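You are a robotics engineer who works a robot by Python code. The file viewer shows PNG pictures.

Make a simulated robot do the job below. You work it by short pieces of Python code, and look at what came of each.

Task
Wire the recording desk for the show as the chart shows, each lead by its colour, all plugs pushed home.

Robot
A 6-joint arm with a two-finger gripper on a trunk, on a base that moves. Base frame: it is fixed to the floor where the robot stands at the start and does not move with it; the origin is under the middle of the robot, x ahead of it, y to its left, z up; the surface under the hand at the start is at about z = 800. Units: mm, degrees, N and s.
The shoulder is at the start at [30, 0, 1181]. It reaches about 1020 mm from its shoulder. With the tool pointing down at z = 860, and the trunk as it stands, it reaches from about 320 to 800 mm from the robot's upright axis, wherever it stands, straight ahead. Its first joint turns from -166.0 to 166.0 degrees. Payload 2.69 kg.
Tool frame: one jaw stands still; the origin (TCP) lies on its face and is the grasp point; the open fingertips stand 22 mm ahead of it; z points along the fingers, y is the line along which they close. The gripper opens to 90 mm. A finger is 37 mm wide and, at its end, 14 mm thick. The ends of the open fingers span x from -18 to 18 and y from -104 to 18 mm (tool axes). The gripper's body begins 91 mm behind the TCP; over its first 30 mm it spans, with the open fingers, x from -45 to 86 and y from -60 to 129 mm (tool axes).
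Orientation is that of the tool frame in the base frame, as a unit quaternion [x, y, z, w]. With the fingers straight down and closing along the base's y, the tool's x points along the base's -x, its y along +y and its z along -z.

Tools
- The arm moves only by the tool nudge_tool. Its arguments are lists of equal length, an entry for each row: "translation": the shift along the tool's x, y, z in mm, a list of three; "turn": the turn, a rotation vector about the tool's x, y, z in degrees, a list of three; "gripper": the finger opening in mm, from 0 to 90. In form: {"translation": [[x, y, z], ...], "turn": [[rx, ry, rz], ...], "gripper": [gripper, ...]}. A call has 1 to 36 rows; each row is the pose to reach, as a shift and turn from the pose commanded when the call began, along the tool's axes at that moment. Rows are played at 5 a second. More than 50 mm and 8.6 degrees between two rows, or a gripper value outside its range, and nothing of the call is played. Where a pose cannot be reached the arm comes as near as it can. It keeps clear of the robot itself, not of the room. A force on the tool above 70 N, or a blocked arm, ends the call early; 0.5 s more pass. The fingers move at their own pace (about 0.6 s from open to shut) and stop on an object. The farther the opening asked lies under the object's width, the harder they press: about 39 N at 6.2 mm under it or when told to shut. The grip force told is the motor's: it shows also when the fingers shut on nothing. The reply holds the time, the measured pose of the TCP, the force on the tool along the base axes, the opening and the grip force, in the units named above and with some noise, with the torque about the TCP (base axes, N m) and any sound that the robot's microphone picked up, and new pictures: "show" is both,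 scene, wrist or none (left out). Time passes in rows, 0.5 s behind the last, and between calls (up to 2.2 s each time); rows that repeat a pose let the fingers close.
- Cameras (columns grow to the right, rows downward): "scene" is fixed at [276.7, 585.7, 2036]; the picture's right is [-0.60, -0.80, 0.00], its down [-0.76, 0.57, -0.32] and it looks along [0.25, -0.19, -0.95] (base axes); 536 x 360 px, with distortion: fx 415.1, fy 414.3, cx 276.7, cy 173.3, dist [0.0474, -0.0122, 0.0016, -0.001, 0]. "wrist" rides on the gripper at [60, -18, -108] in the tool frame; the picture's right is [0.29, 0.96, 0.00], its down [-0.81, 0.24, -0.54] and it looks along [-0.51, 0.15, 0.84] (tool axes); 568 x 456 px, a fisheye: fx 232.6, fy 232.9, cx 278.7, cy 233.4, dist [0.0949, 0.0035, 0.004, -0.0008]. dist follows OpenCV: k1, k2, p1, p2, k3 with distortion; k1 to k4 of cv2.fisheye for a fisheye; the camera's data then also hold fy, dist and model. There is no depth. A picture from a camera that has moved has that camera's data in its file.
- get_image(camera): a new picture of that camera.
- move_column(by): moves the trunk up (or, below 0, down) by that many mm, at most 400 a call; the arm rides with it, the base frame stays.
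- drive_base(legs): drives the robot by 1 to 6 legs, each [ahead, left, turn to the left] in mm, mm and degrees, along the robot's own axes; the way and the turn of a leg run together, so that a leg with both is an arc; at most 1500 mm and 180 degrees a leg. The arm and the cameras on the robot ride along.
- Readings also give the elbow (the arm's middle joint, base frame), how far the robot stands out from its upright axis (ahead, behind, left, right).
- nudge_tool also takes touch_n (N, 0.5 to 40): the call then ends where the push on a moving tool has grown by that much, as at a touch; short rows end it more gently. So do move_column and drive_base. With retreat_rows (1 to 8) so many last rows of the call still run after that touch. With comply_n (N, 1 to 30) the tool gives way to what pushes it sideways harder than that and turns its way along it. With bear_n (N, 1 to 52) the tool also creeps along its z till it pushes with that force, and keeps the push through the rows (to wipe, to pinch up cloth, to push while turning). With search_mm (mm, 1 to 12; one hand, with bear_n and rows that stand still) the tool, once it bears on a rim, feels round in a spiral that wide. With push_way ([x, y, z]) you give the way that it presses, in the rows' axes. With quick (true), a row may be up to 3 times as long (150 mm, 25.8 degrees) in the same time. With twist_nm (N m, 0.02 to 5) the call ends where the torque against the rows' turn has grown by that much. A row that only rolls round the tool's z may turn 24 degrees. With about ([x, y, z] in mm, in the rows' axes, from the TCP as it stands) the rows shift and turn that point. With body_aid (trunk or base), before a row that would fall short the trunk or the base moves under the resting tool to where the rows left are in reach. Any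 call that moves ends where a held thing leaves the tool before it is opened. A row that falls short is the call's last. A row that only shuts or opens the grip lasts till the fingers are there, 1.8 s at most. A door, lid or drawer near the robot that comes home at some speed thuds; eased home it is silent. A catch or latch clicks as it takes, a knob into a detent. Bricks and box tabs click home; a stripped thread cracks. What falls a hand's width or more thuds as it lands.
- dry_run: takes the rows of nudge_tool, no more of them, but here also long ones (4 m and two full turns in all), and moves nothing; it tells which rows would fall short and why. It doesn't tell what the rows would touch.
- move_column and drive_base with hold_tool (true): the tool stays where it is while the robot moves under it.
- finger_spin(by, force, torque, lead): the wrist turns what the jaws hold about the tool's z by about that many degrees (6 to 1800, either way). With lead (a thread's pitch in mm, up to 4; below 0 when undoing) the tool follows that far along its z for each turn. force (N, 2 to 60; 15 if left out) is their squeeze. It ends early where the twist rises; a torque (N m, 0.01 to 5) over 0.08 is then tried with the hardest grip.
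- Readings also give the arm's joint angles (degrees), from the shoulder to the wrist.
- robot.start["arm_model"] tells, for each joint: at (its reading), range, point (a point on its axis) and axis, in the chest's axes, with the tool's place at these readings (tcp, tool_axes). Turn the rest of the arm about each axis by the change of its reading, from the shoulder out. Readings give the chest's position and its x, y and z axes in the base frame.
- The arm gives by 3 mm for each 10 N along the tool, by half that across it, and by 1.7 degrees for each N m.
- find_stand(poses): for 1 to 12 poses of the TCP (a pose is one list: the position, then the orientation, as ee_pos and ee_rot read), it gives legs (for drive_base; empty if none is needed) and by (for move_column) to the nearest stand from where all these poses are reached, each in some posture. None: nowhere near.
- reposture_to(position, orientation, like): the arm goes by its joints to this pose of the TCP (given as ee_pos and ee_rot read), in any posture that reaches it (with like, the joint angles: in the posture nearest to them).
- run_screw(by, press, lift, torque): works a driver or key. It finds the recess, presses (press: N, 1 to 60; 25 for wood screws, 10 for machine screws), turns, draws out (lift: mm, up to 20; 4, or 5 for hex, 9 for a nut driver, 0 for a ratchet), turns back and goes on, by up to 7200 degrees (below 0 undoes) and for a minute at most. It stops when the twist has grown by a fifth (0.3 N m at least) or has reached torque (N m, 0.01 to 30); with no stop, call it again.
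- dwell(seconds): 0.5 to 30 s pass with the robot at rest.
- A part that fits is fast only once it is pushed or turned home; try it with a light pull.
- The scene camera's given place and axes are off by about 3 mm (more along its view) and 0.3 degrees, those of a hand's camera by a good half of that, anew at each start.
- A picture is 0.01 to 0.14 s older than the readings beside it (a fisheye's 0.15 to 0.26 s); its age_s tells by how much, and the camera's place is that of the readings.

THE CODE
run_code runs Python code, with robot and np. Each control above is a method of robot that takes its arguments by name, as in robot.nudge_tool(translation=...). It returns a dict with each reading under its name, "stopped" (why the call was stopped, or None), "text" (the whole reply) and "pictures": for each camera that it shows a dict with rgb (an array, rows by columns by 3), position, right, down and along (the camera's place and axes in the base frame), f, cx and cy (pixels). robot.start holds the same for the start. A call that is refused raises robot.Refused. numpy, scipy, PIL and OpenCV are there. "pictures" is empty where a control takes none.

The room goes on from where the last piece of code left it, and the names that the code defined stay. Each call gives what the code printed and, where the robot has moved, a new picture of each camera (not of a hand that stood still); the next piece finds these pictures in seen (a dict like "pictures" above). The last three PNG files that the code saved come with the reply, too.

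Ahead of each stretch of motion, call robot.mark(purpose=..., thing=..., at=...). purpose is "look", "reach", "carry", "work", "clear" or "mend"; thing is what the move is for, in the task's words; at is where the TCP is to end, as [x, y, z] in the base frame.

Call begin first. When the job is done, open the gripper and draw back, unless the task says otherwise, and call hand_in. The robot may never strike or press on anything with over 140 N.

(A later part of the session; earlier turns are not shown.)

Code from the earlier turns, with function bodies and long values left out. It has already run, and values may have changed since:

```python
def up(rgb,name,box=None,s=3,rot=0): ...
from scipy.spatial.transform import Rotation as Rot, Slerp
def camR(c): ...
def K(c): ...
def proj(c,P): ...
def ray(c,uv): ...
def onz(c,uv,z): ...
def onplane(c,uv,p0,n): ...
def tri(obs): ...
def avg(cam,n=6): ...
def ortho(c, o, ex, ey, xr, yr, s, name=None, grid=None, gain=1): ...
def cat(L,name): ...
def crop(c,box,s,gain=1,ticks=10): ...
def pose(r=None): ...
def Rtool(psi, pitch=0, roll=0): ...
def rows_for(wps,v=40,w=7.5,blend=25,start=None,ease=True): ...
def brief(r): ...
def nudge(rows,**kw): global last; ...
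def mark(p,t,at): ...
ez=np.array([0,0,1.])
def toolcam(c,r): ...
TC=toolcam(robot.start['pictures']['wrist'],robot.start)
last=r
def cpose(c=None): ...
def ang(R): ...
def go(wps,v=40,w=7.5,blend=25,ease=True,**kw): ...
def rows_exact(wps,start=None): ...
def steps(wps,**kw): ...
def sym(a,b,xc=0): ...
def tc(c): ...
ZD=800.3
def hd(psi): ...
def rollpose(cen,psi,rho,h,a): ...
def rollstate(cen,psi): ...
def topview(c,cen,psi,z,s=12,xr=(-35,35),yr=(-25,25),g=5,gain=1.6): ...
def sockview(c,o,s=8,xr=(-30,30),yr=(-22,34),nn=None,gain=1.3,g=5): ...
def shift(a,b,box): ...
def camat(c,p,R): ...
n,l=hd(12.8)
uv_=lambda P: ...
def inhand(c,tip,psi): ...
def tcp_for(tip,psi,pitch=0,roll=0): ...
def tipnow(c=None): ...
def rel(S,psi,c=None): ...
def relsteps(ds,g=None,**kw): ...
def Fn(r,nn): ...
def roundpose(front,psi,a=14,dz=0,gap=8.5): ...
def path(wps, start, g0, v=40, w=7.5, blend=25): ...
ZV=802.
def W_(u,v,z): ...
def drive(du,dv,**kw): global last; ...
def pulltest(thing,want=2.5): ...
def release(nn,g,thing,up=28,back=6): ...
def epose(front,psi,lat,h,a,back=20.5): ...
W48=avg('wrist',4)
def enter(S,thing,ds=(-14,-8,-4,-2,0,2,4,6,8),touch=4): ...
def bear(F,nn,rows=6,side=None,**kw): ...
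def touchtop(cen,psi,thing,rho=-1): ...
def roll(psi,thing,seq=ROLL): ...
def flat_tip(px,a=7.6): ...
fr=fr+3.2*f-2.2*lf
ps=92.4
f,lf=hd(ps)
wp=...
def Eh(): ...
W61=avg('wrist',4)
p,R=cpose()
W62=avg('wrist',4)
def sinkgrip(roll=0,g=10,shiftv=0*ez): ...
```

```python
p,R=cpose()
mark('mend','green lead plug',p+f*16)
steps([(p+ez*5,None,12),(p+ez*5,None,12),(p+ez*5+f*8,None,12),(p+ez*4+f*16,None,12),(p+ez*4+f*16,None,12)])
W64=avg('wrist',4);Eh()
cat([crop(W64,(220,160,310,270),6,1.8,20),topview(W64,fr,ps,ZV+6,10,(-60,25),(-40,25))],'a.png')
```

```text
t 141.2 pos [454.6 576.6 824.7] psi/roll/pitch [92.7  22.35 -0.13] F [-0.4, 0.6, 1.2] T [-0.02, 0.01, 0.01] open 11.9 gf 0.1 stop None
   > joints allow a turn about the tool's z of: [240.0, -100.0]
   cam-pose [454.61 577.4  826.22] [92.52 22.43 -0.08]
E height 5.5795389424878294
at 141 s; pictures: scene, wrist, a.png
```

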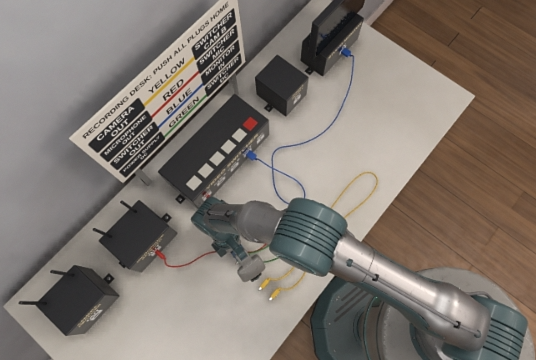

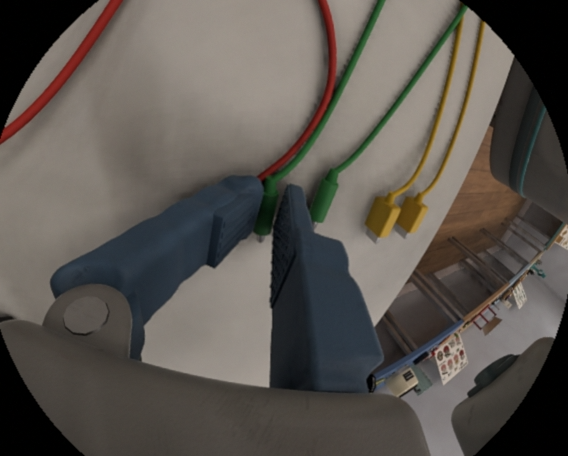

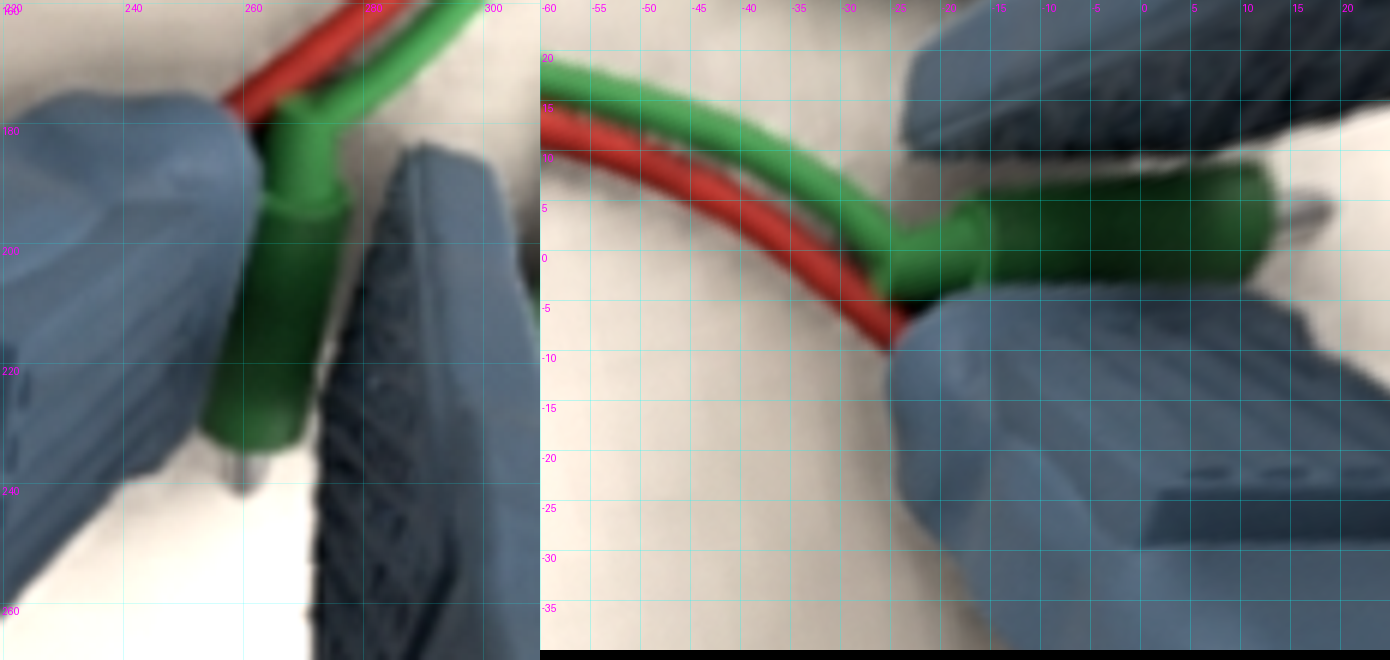

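```python
p,R=cpose()
mark('mend','red lead (clear it from the green plug)',p-f*17)
steps([(p-ez*0.8,None,12),(p-ez*0.8-f*6,None,12),(p-ez*0.8-f*12,None,12),(p-ez*0.8-f*18,None,12),(p+ez*4-f*18,None,12),(p+ez*5-f*11,None,12),(p+ez*4-f*5+lf*1,None,12),(p+ez*4-f*5+lf*1,None,12)])
W65=avg('wrist',4);Eh()
cat([crop(W65,(220,160,310,270),6,1.8,20),topview(W65,fr,ps,ZV+6,10,(-60,25),(-40,25))],'a.png')
```

```text
t 143.3 pos [455.1 572.1 828.4] psi/roll/pitch [92.7  22.35 -0.13] F [0.6, -0.3, 0.0] T [0.02, 0.01, 0.0] open 12.0 gf 0.1 stop None
   > joints allow a turn about the tool's z of: [240.0, -90.0]
   cam-pose [455.2  571.58 829.64] [92.5  22.47  0.01]
E height 9.004942848715586
at 143 s; pictures: scene, wrist, a.png
```

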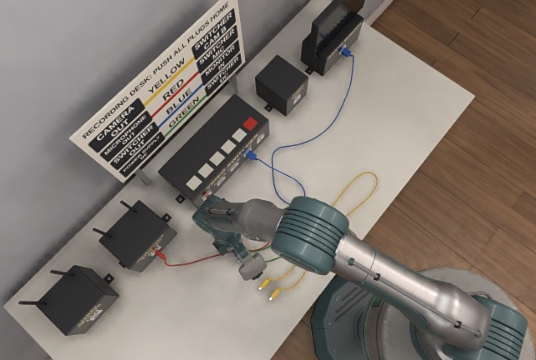

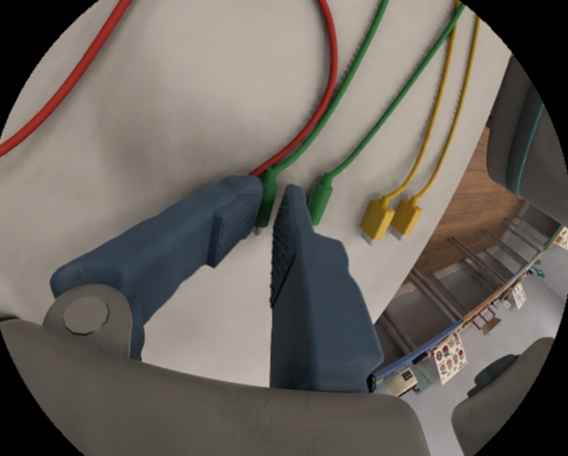

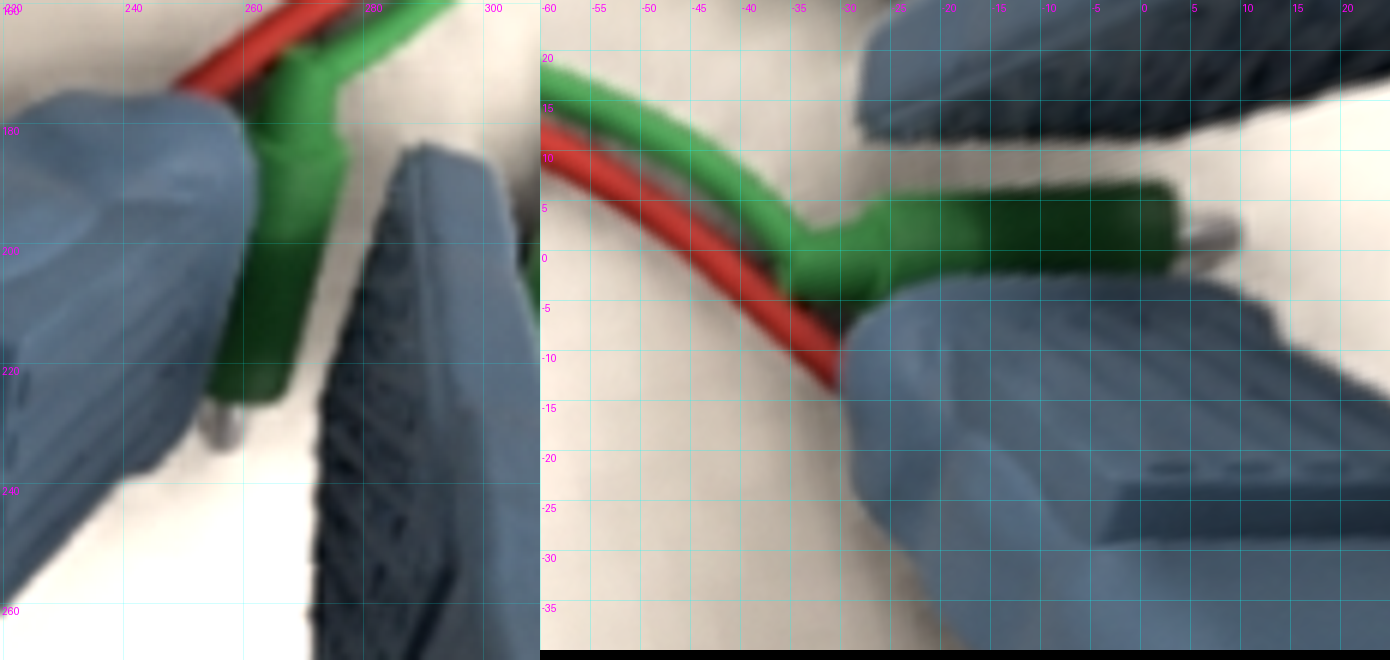

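```python
mark('mend','green lead plug',epose(fr,ps,10,0,23,-23)[0])
steps([epose(fr,ps,10.5,h,23,b)+(12,) for h,b in((9,5),(8,1),(5,1))]+[epose(fr,ps,10,h,23,1)+(9,) for h in(3.5,2,0.7,-0.6,-2)],touch_n=6);Eh()
p,R=cpose();steps([(p-ez*0.8,None,4)]);Eh()
W66=avg('wrist',3)
if last['grip_force']>8:
    p,R=cpose()
    steps([(p+ez*4+f*4,None,4),(p+ez*5+f*14,None,4),(p+ez*4+f*24,None,4),(p+ez*2+f*26,None,4)])
W67=avg('wrist',3)
cat([crop(W66,(220,160,310,270),5,1.8,20),topview(W67,fr,ps,ZV+6,10,(-50,45),(-40,25))],'a.png')
```

```text
t 145.0 pos [453.3 585.3 823.9] psi/roll/pitch [92.08 22.93 -0.32] F [0.2, 0.3, -0.1] T [0.0, 0.0, -0.01] open 9.7 gf 0.1 stop stopped in row 5: the force on the tool changed by as much as was asked; the commanded pose now lies on the row's line, as far along as the tool got
   > joints allow a turn about the tool's z of: [240.0, -100.0]
   > stopped in row 5: the force on the tool changed by as much as was asked; the commanded pose now lies on the row's line, as far along as the tool got
   cam-pose [453.62 586.15 825.13] [92.11 23.05 -0.1 ]
E height 4.5811887213604905
t 145.4 pos [453.5 585.1 823.9] psi/roll/pitch [92.08 22.93 -0.32] F [0.1, 0.4, -0.3] T [0.01, 0.01, -0.02] open 4.2 gf 0.1 stop None
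   > joints allow a turn about the tool's z of: [240.0, -100.0]
   cam-pose [453.91 585.95 825.14] [92.09 23.12 -0.16]
E height 4.6026908383388445
at 145 s; pictures: scene, wrist, a.png
```

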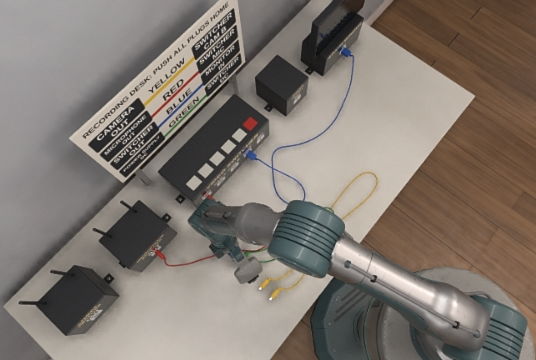

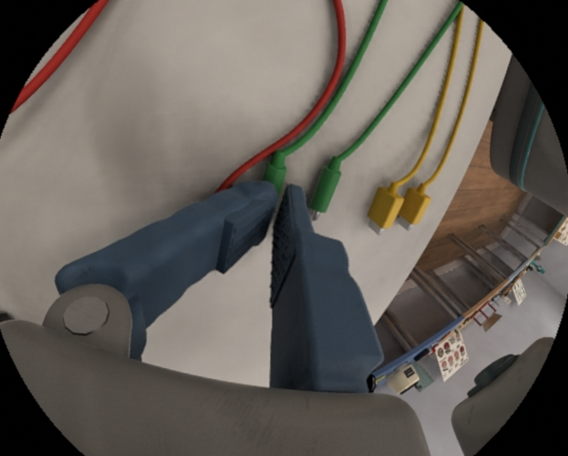

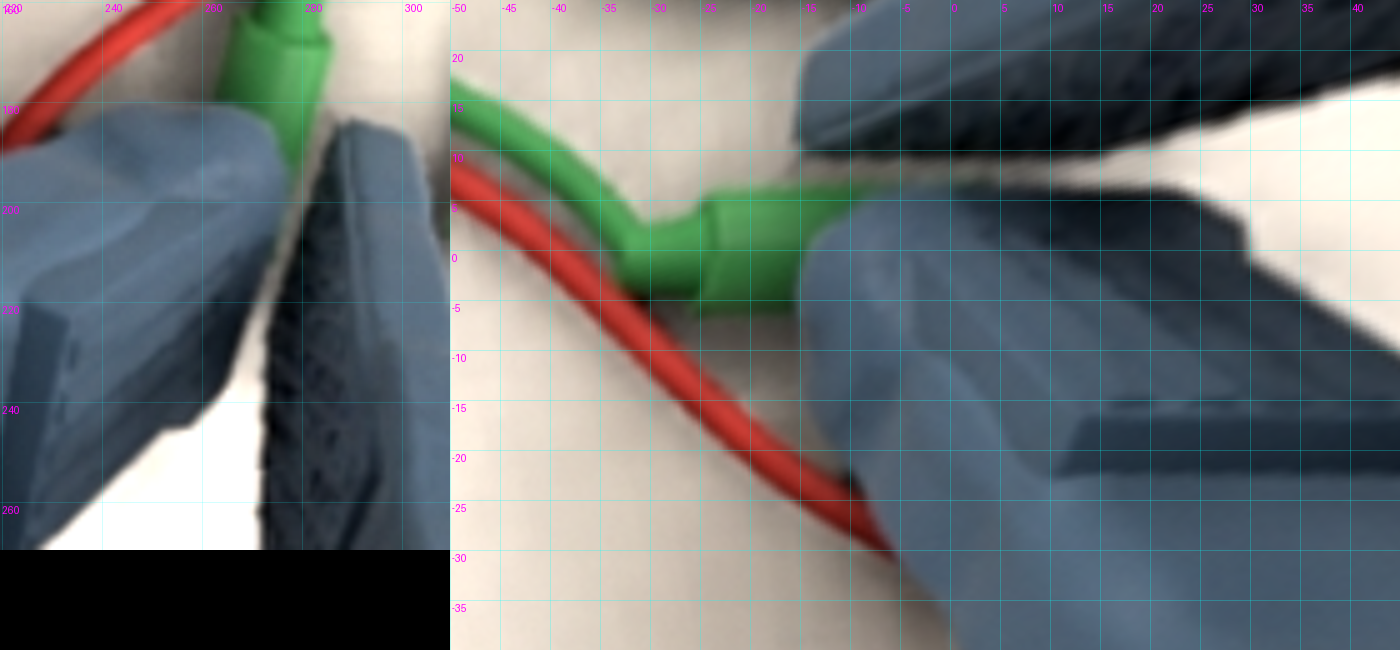

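```python
p,R=cpose()
steps([(p,None,7.5)]+[(p-ez*d+lf*min(d*.5,2),None,7.5) for d in(1.5,3,4.5,6,7)],touch_n=14);Eh()
p,R=cpose();steps([(p,None,3)]);Eh()
W66=avg('wrist',3)
if last['grip_force']>8 and last['opening']>4.5:
    p,R=cpose()
    steps([(p+ez*4+f*4,None,3),(p+ez*5+f*14+lf*2,None,3),(p+ez*5+f*26+lf*3,None,3),(p+ez*3+f*34+lf*3,None,3),(p+ez*2+f*35+lf*3,None,3)])
W67=avg('wrist',3)
cat([crop(W66,(220,160,310,270),5,1.8,20),topview(W67,fr,ps,ZV+6,10,(-40,55),(-40,25))],'a.png')
```

```text
t 146.8 pos [453.2 584.2 820.8] psi/roll/pitch [92.41 22.43  0.06] F [1.3, 0.0, 13.0] T [-0.08, 0.0, 0.04] open 6.9 gf 0.2 stop None
   > joints allow a turn about the tool's z of: [240.0, -100.0]
   cam-pose [454.52 585.2  823.35] [92.28 22.73  0.06]
E height 2.757993973106977
t 147.5 pos [453.4 584.6 820. ] psi/roll/pitch [92.53 22.35 -0.16] F [1.6, -0.8, 12.4] T [-0.07, -0.01, 0.05] open 6.0 gf 30.1 stop None
   > mean force: [1.39, -0.75, 12.46]
   > joints allow a turn about the tool's z of: [240.0, -100.0]
   cam-pose [453.04 585.25 821.95] [92.25 22.53 -0.04]
E height 1.329261092887009
t 148.8 pos [446.2 619.3 821.3] psi/roll/pitch [92.46 22.61 -0.09] F [0.1, -3.7, 7.0] T [-0.13, 0.06, 0.01] open 5.2 gf 30.5 stop None
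   > joints allow a turn about the tool's z of: [240.0, -100.0]
   cam-pose [445.65 619.04 821.74] [92.15 22.81 -0.14]
at 149 s; pictures: scene, wrist, a.png
```

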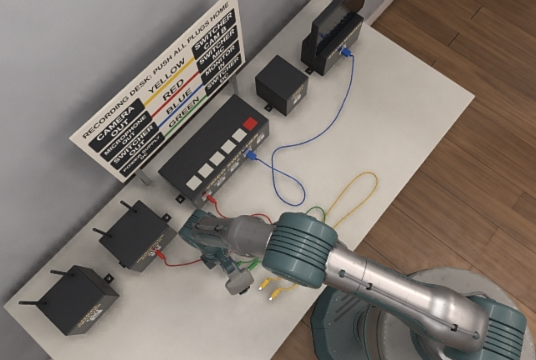

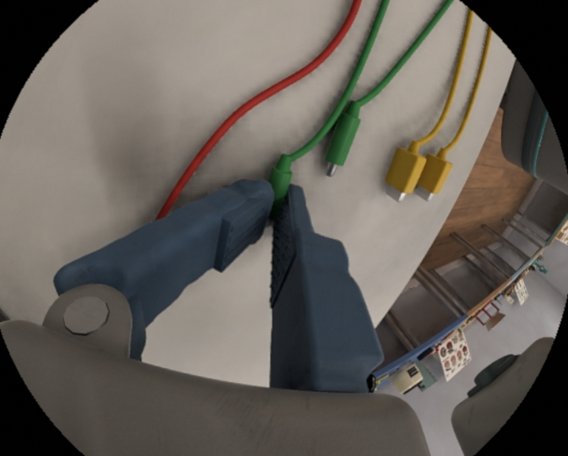

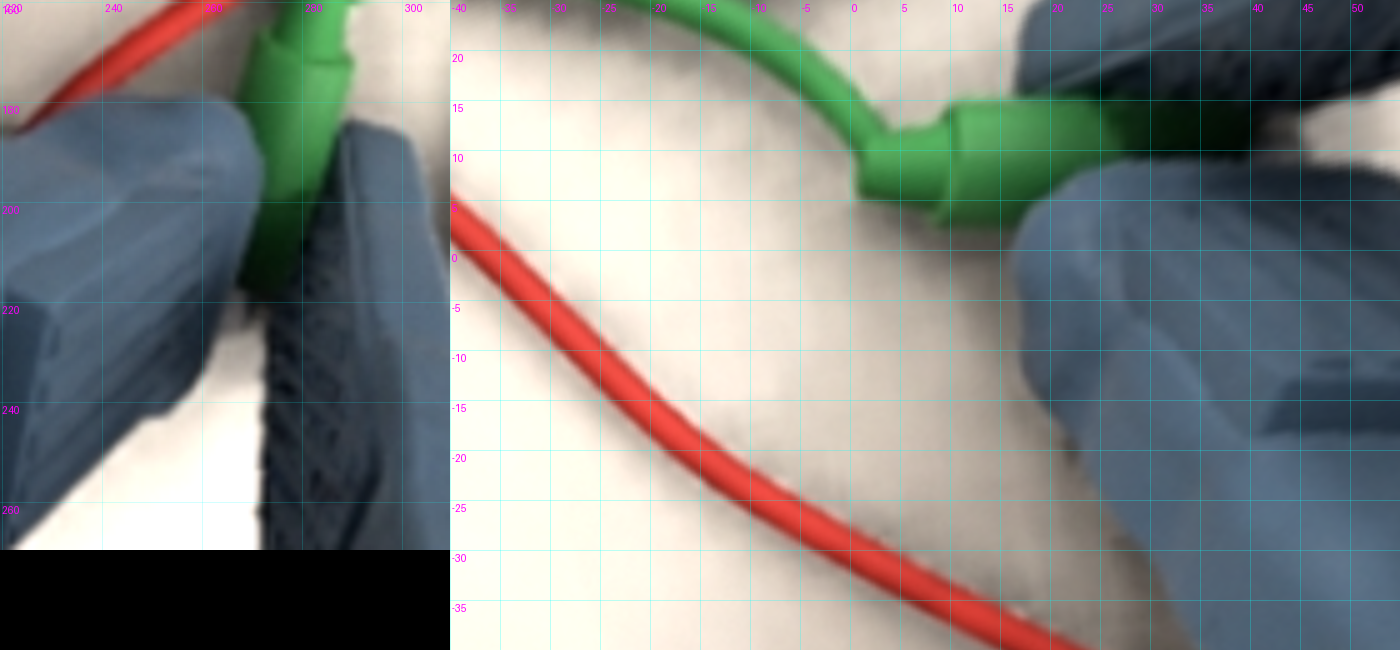

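```python
p,R=cpose();al=(p-fr)@f;print(al);b=al-(37.5-21)
mark('reach','green lead plug',p-f*b)
steps([(p+ez*3.5,None,11),(p+ez*4+lf*1,None,11),(p+ez*4-f*b*.5+lf*1,None,11),(p+ez*4-f*(b+1)+lf*1,None,11),(p+ez*4-f*(b+1)+lf*1,None,11)]);Eh()
W68=avg('wrist',3)
cat([crop(W68,(220,160,310,270),5,1.8,20),topview(W68,fr,ps,ZV+6,10,(-40,55),(-30,35))],'a.png')
```

```text
34.939957865756966
t 150.0 pos [446.6 599.7 822.5] psi/roll/pitch [92.48 22.68  0.  ] F [0.5, -0.5, 0.2] T [-0.02, 0.01, -0.03] open 11.0 gf 0.0 stop None
   > joints allow a turn about the tool's z of: [240.0, -100.0]
   cam-pose [447.4  601.28 821.5 ] [92.22 22.81 -0.09]
E height 0.916960032857105
at 150 s; pictures: scene, wrist, a.png
```

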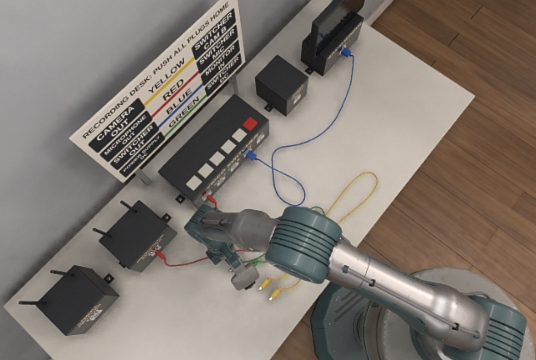

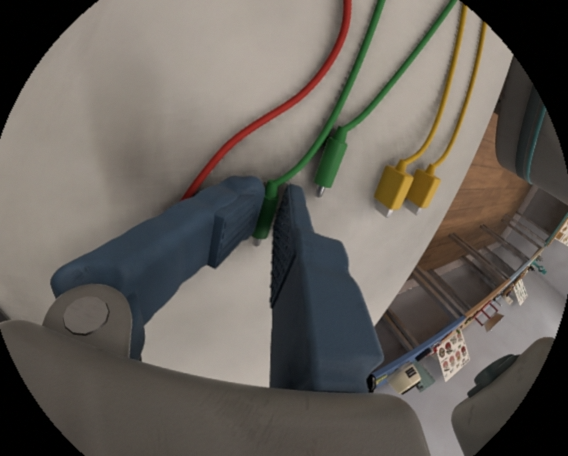

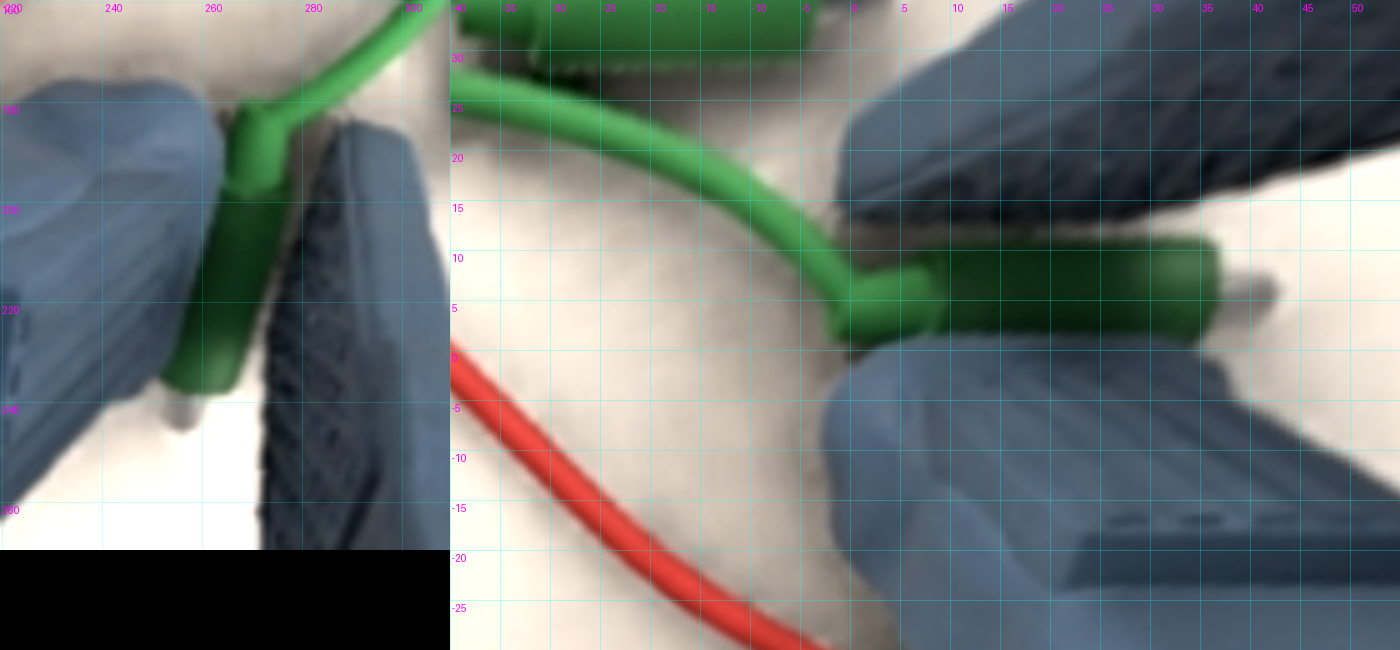

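```python
def about_tip(p,R,deg):
    R2=Rot.from_rotvec(-R.as_matrix()[:,0]*deg,degrees=True)*R
    return p+R.apply([0,0,22])-R2.apply([0,0,22]),R2
p,R=cpose();q1,R1=about_tip(p,R,2);q2,R2=about_tip(p,R,4.5)
steps([(p-f*2.5,R,11),(q1-f*2.5-ez*1,R1,8),(q2-f*2.5-ez*2.5,R2,8),(q2-f*2.5-ez*4,R2,8),(q2-f*2.5-ez*4,R2,8)],touch_n=20);Eh()
p,R=cpose();steps([(p-ez*0.5,None,2)]);Eh()
W69=avg('wrist',5);cat([crop(X,(220,170,300,270),7,1.8,10) for X in(W48,W69)],'a.png')
```

```text
t 151.2 pos [448.8 597.5 821.4] psi/roll/pitch [92.55 26.92 -0.14] F [0.8, 1.0, 5.9] T [0.0, -0.05, 0.0] open 8.7 gf 1.5 stop None
   > joints allow a turn about the tool's z of: [240.0, -100.0]
   cam-pose [448.76 597.95 822.29] [92.19 27.13 -0.19]
E height 2.4124439637727164
t 152.1 pos [447.5 597.6 819.9] psi/roll/pitch [92.33 27.25 -0.02] F [0.5, 0.3, 7.6] T [0.09, 0.01, -0.01] open 5.5 gf 36.4 stop None
   > joints allow a turn about the tool's z of: [240.0, -100.0]
   cam-pose [448.15 597.07 821.59] [92.15 27.49  0.02]
E height 1.768239899554601
at 155 s; pictures: scene, wrist, a.png
```

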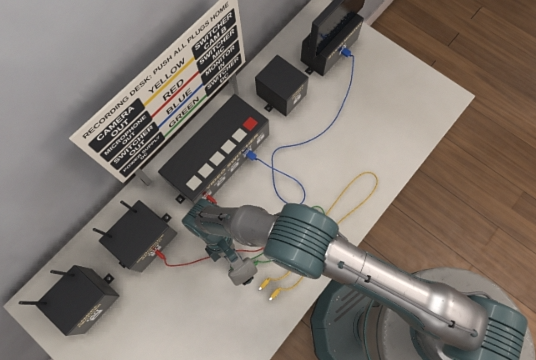

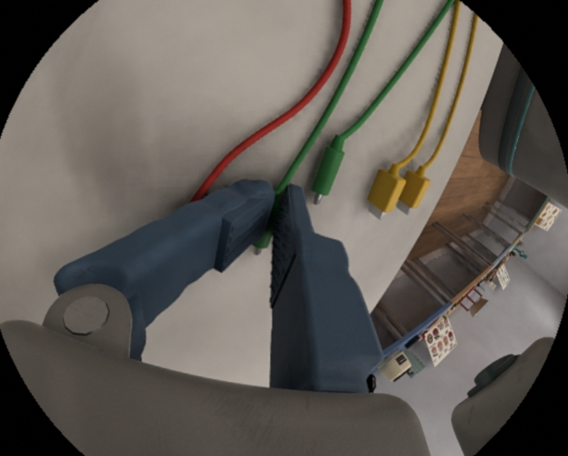

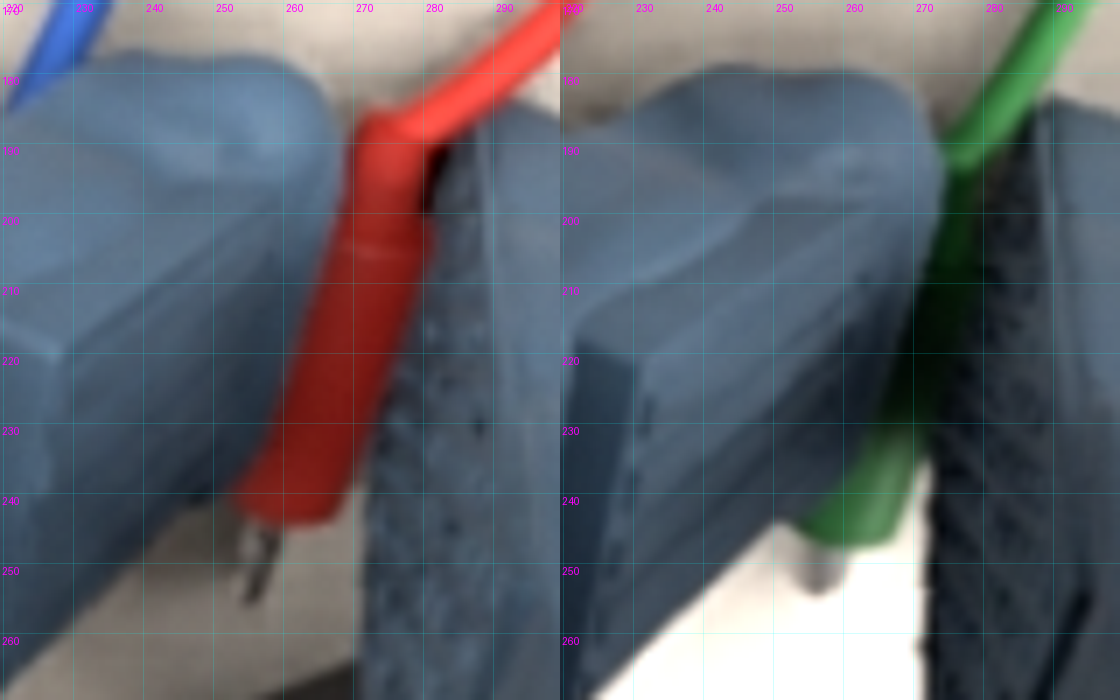

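```python
p,R=cpose();mark('mend','green lead plug',p+f*2.5)
steps([(p+ez*1,None,9),(p+ez*1+f*2.5,None,9),(p+f*2.5-ez*1.5,None,9),(p+f*2.5-ez*3.5,None,9),(p+f*2.5-ez*5,None,9),(p+f*2.5-ez*5,None,9),(p+f*2.5-ez*5,None,9)]);Eh()
def cop():
    p,R=pose();F=np.array(last['wrist_force']);T=np.array(last['ft_torque'])*1000;rz=ZD-p[2]
    r=np.array([(rz*F[0]-T[1])/F[2],(T[0]+rz*F[1])/F[2],0]);ff,ll=hd(ang(R)[0]);print('   contact along,left',r@ff,r@ll)
cop()
p,R=cpose();steps([(p,None,4)]);Eh();cop()
W70=avg('wrist',5);cat([crop(X,(220,170,300,270),7,1.8,10) for X in(W69,W70)],'a.png')
```

```text
t 156.7 pos [450.  597.6 821.2] psi/roll/pitch [92.49 27.65  0.28] F [-4.6, -4.6, 23.0] T [0.05, 0.16, 0.07] open 7.2 gf 0.0 stop None
   > mean force: [-4.45, -5.12, 23.06]
   > joints allow a turn about the tool's z of: [240.0, -100.0]
   cam-pose [448.5  599.01 821.4 ] [92.36 27.89  0.18]
E height 1.6557621648722716
   contact along,left 6.46847932108619 2.498011049740884
t 157.7 pos [450.  598.  820.8] psi/roll/pitch [92.6  27.58  0.05] F [-4.1, -4.4, 20.3] T [0.04, 0.16, 0.01] open 6.6 gf 20.4 stop None
   > mean force: [-4.31, -5.41, 22.49]
   > joints allow a turn about the tool's z of: [240.0, -100.0]
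   cam-pose [448.54 599.79 820.32] [92.54 27.74  0.17]
E height 0.5515923949499211
   contact along,left 6.576917193607895 3.446566602597698
at 158 s; pictures: scene, wrist, a.png
```

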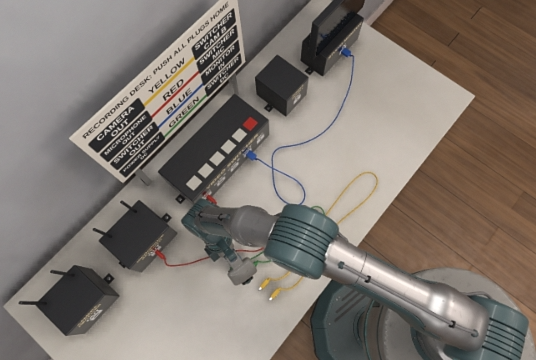

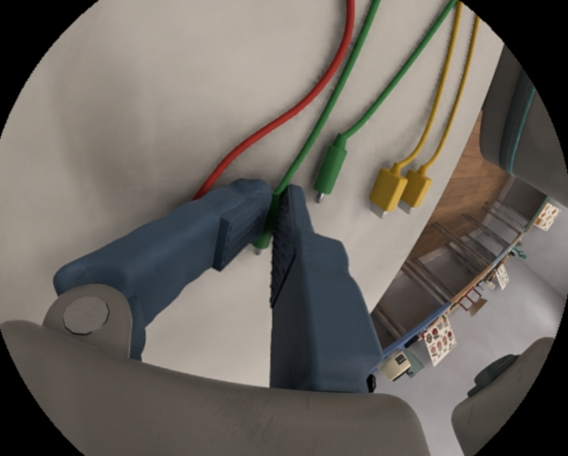

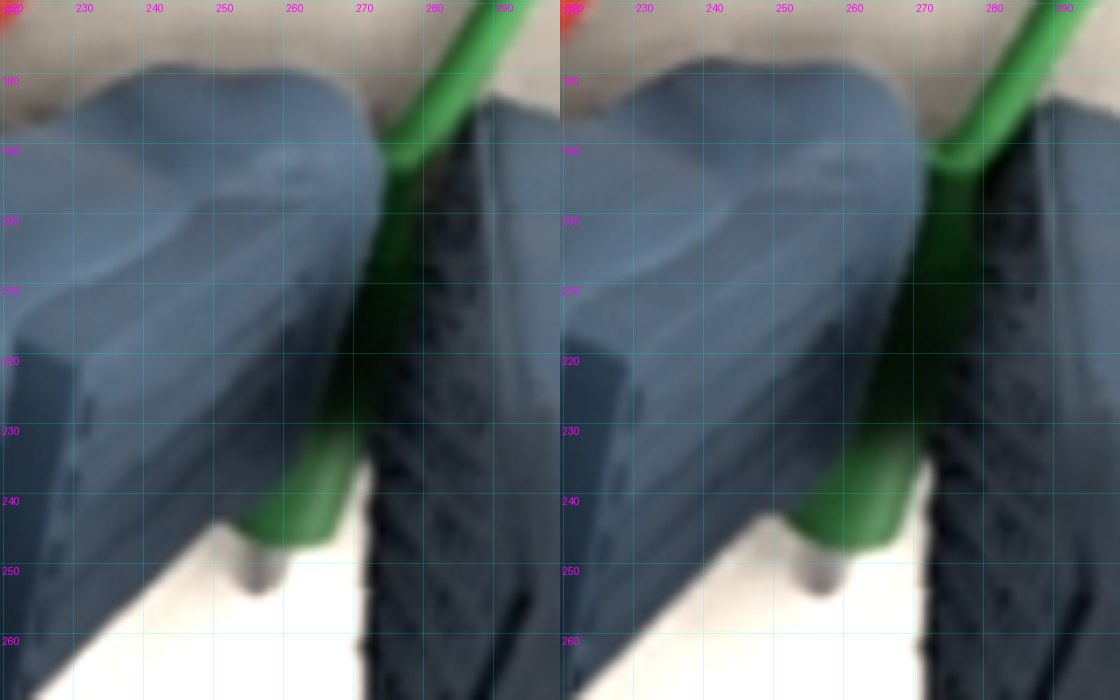

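```python
tipT=onz(TC,(256.5,253.9),12.6);RP=Rtool(0,0,7).inv();print(tipT)
def unload():
    p,R=cpose();return p-np.array(last['wrist_force'])/3.2,R
def carry(wp,v=28,w=6.5,blend=30):
    r=nudge(rows_for(wp,v,w,blend,start=unload()));p,R=cpose();print('   cam-pose',p,ang(R));return r
SK=W_(762.5,-25,845.5)
pre=tcp_for(SK-n*20,12.8)
p,R=cpose()
wp=[(p+ez*22,None,None),tcp_for(W_(570,250,828),55)+(None,),tcp_for(W_(660,10,832),15)+(None,),pre+(None,)]
print(robot.dry_run(**rows_for([tcp_for(SK+n*22,12.8)+(None,)],start=cpose()))['text'],len(rows_for(wp,30,6.5,30,start=unload())['turn']))
mark('carry','green lead plug to POWER SUPPLY DC',pre[0])
carry(wp,v=30)
W71=avg('wrist',5)
cat([crop(W71,(200,160,320,320),6,1.6,20),sockview(W71,SK,12,(-30,30),(-45,35))],'a.png');print(rel(SK,12.8))
```

```text
[-32.63  -5.55  12.6 ]
every row is in reach 22
t 163.2 pos [694.5 132.2 860.2] psi/roll/pitch [13.02  6.53  0.4 ] F [-0.8, -0.3, -0.6] T [-0.03, 0.03, -0.02] open 6.6 gf 21.5 stop None
   > joints allow a turn about the tool's z of: [200.0, -140.0]
   cam-pose [694.61 134.   860.62] [12.94  6.78  0.52]
[-22.71  -2.2    2.25]
at 163 s; pictures: scene, wrist, a.png
```

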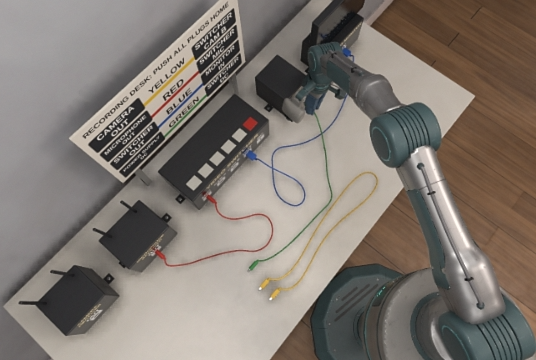

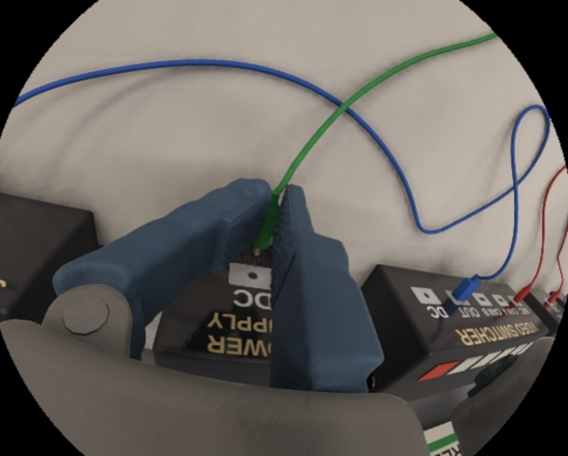

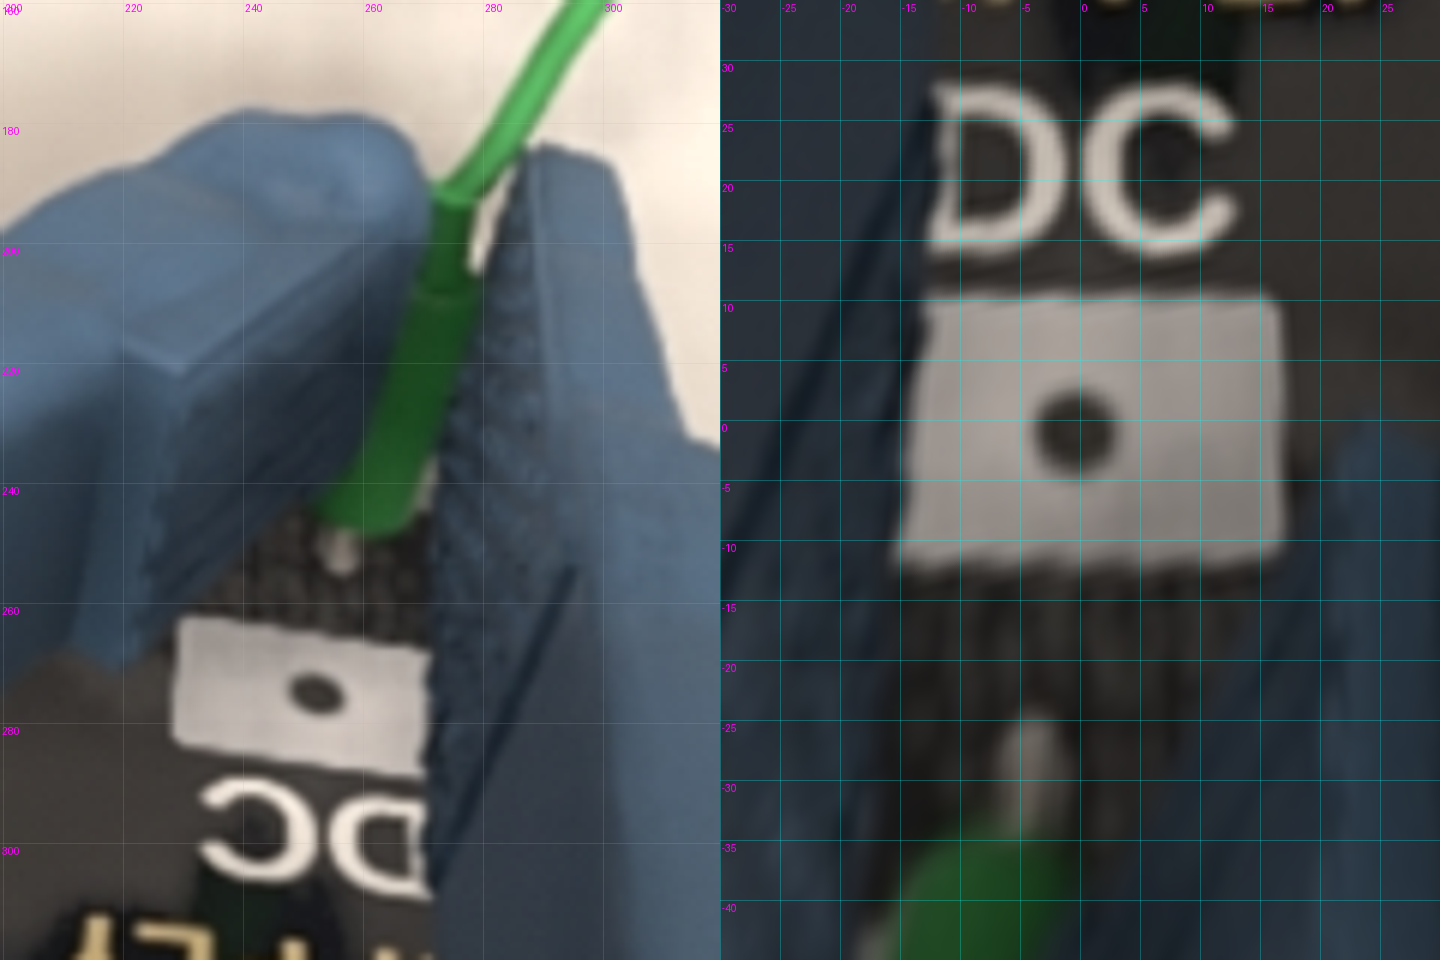

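```python
S=SK+l*0.4-ez*0.6-n*0.4
e,W72=enter(S,'green lead plug into POWER SUPPLY DC',ds=(-15,-9,-4,-2,0,2,4,6))
```

```text
t 165.6 pos [717.2 143.  858.4] psi/roll/pitch [12.67  7.13  0.21] F [0.8, -1.6, 0.7] T [-0.01, -0.08, -0.06] open 6.6 gf 21.9 stop stopped in row 8: the force on the tool changed by as much as was asked; the commanded pose now lies on the row's line, as far along as the tool got
   > joints allow a turn about the tool's z of: [200.0, -140.0]
   > stopped in row 8: the force on the tool changed by as much as was asked; the commanded pose now lies on the row's line, as far along as the tool got
   cam-pose [718.33 142.26 859.97] [12.44  7.29  0.22]
rel [2.55 0.05 2.  ]
at 166 s; pictures: scene, wrist, a.png
```

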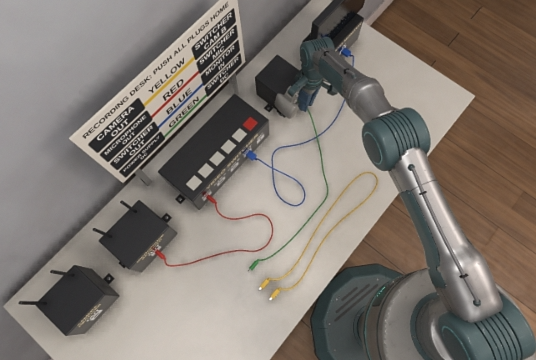

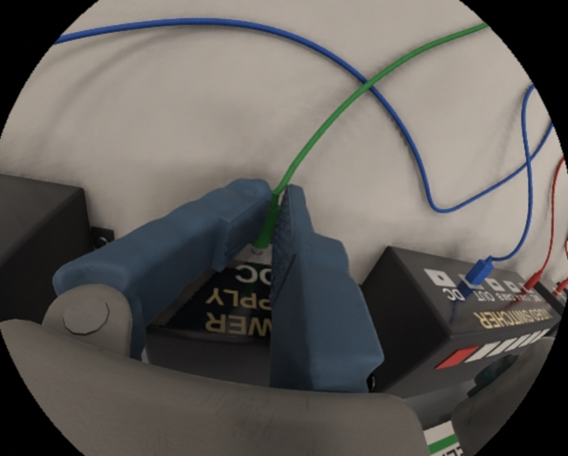

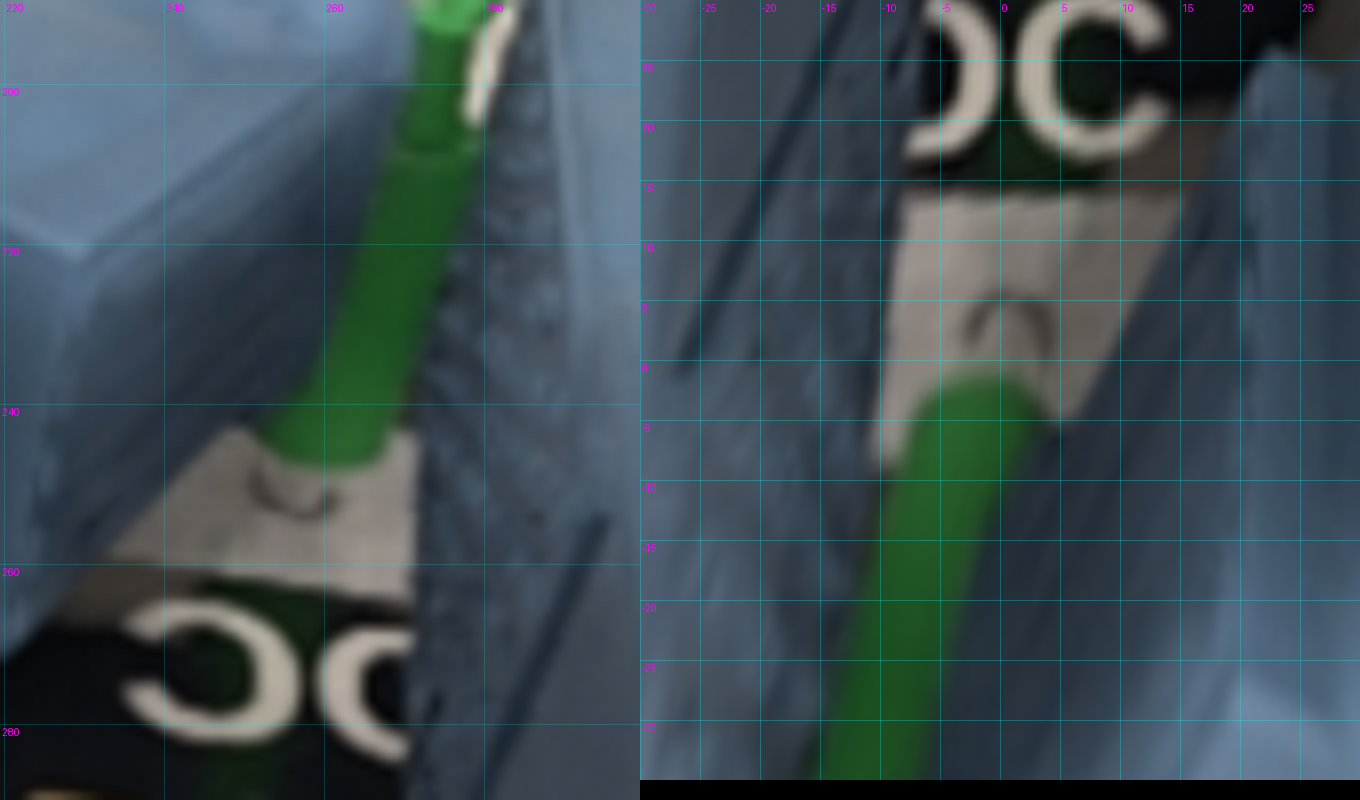

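```python
def home(S,thing,F,rows,side=None,left=7):
    mark('work',thing,cpose()[0]+n*left)
    r=bear(F,n,rows,side=side);print(rel(S,12.8))
    W=avg('wrist',5)
    cat([crop(W,(220,190,300,290),8,1.8,20),sockview(W,S,12,(-30,30),(-35,30),gain=1.8)],'a.png')
    if 'snap' in r['text']: pulltest(thing.split(' into')[0])
    ortho(avg('scene',4),[0,0,805],-l,n,(-950,450),(320,920),1.2,'b.png',50);return W
W73=home(S,'green lead plug into POWER SUPPLY DC',18,7,-l*0.5-ez*0.3)
```

```text
t 167.2 pos [722.9 143.7 859. ] psi/roll/pitch [12.51  7.2  -0.48] F [-15.9, -1.6, 6.5] T [0.0, 0.11, -0.04] open 6.6 gf 21.4 stop None
   > mean force: [-11.04, -1.84, 4.44]
   > joints allow a turn about the tool's z of: [200.0, -140.0]
   > heard: snap
   cam-pose [725.68 144.07 858.93] [12.37  7.37 -0.45]
[9.97 0.21 0.56]
t 168.0 pos [722.8 143.8 858.8] psi/roll/pitch [12.54  7.04 -0.03] F [-3.0, -3.0, 5.1] T [-0.03, 0.01, -0.07] open 6.6 gf 21.4 stop None
   > mean force: [-3.47, -3.42, 4.53]
   > joints allow a turn about the tool's z of: [200.0, -140.0]
   cam-pose [725.19 144.5  858.1 ] [12.35  7.2   0.1 ]
t 168.7 pos [722.6 143.8 858.7] psi/roll/pitch [12.77  7.03  0.09] F [3.9, -0.4, 0.8] T [0.0, -0.01, -0.02] open 6.6 gf 21.7 stop None
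   > mean force: [3.51, -1.05, 1.45]
   > joints allow a turn about the tool's z of: [200.0, -140.0]
   cam-pose [725.39 146.15 858.47] [12.54  7.11  0.31]
pull 3.190148311112086 k 2.5 label shift px [-0.34  0.31]
at 169 s; pictures: scene, wrist, a.png, b.png
```

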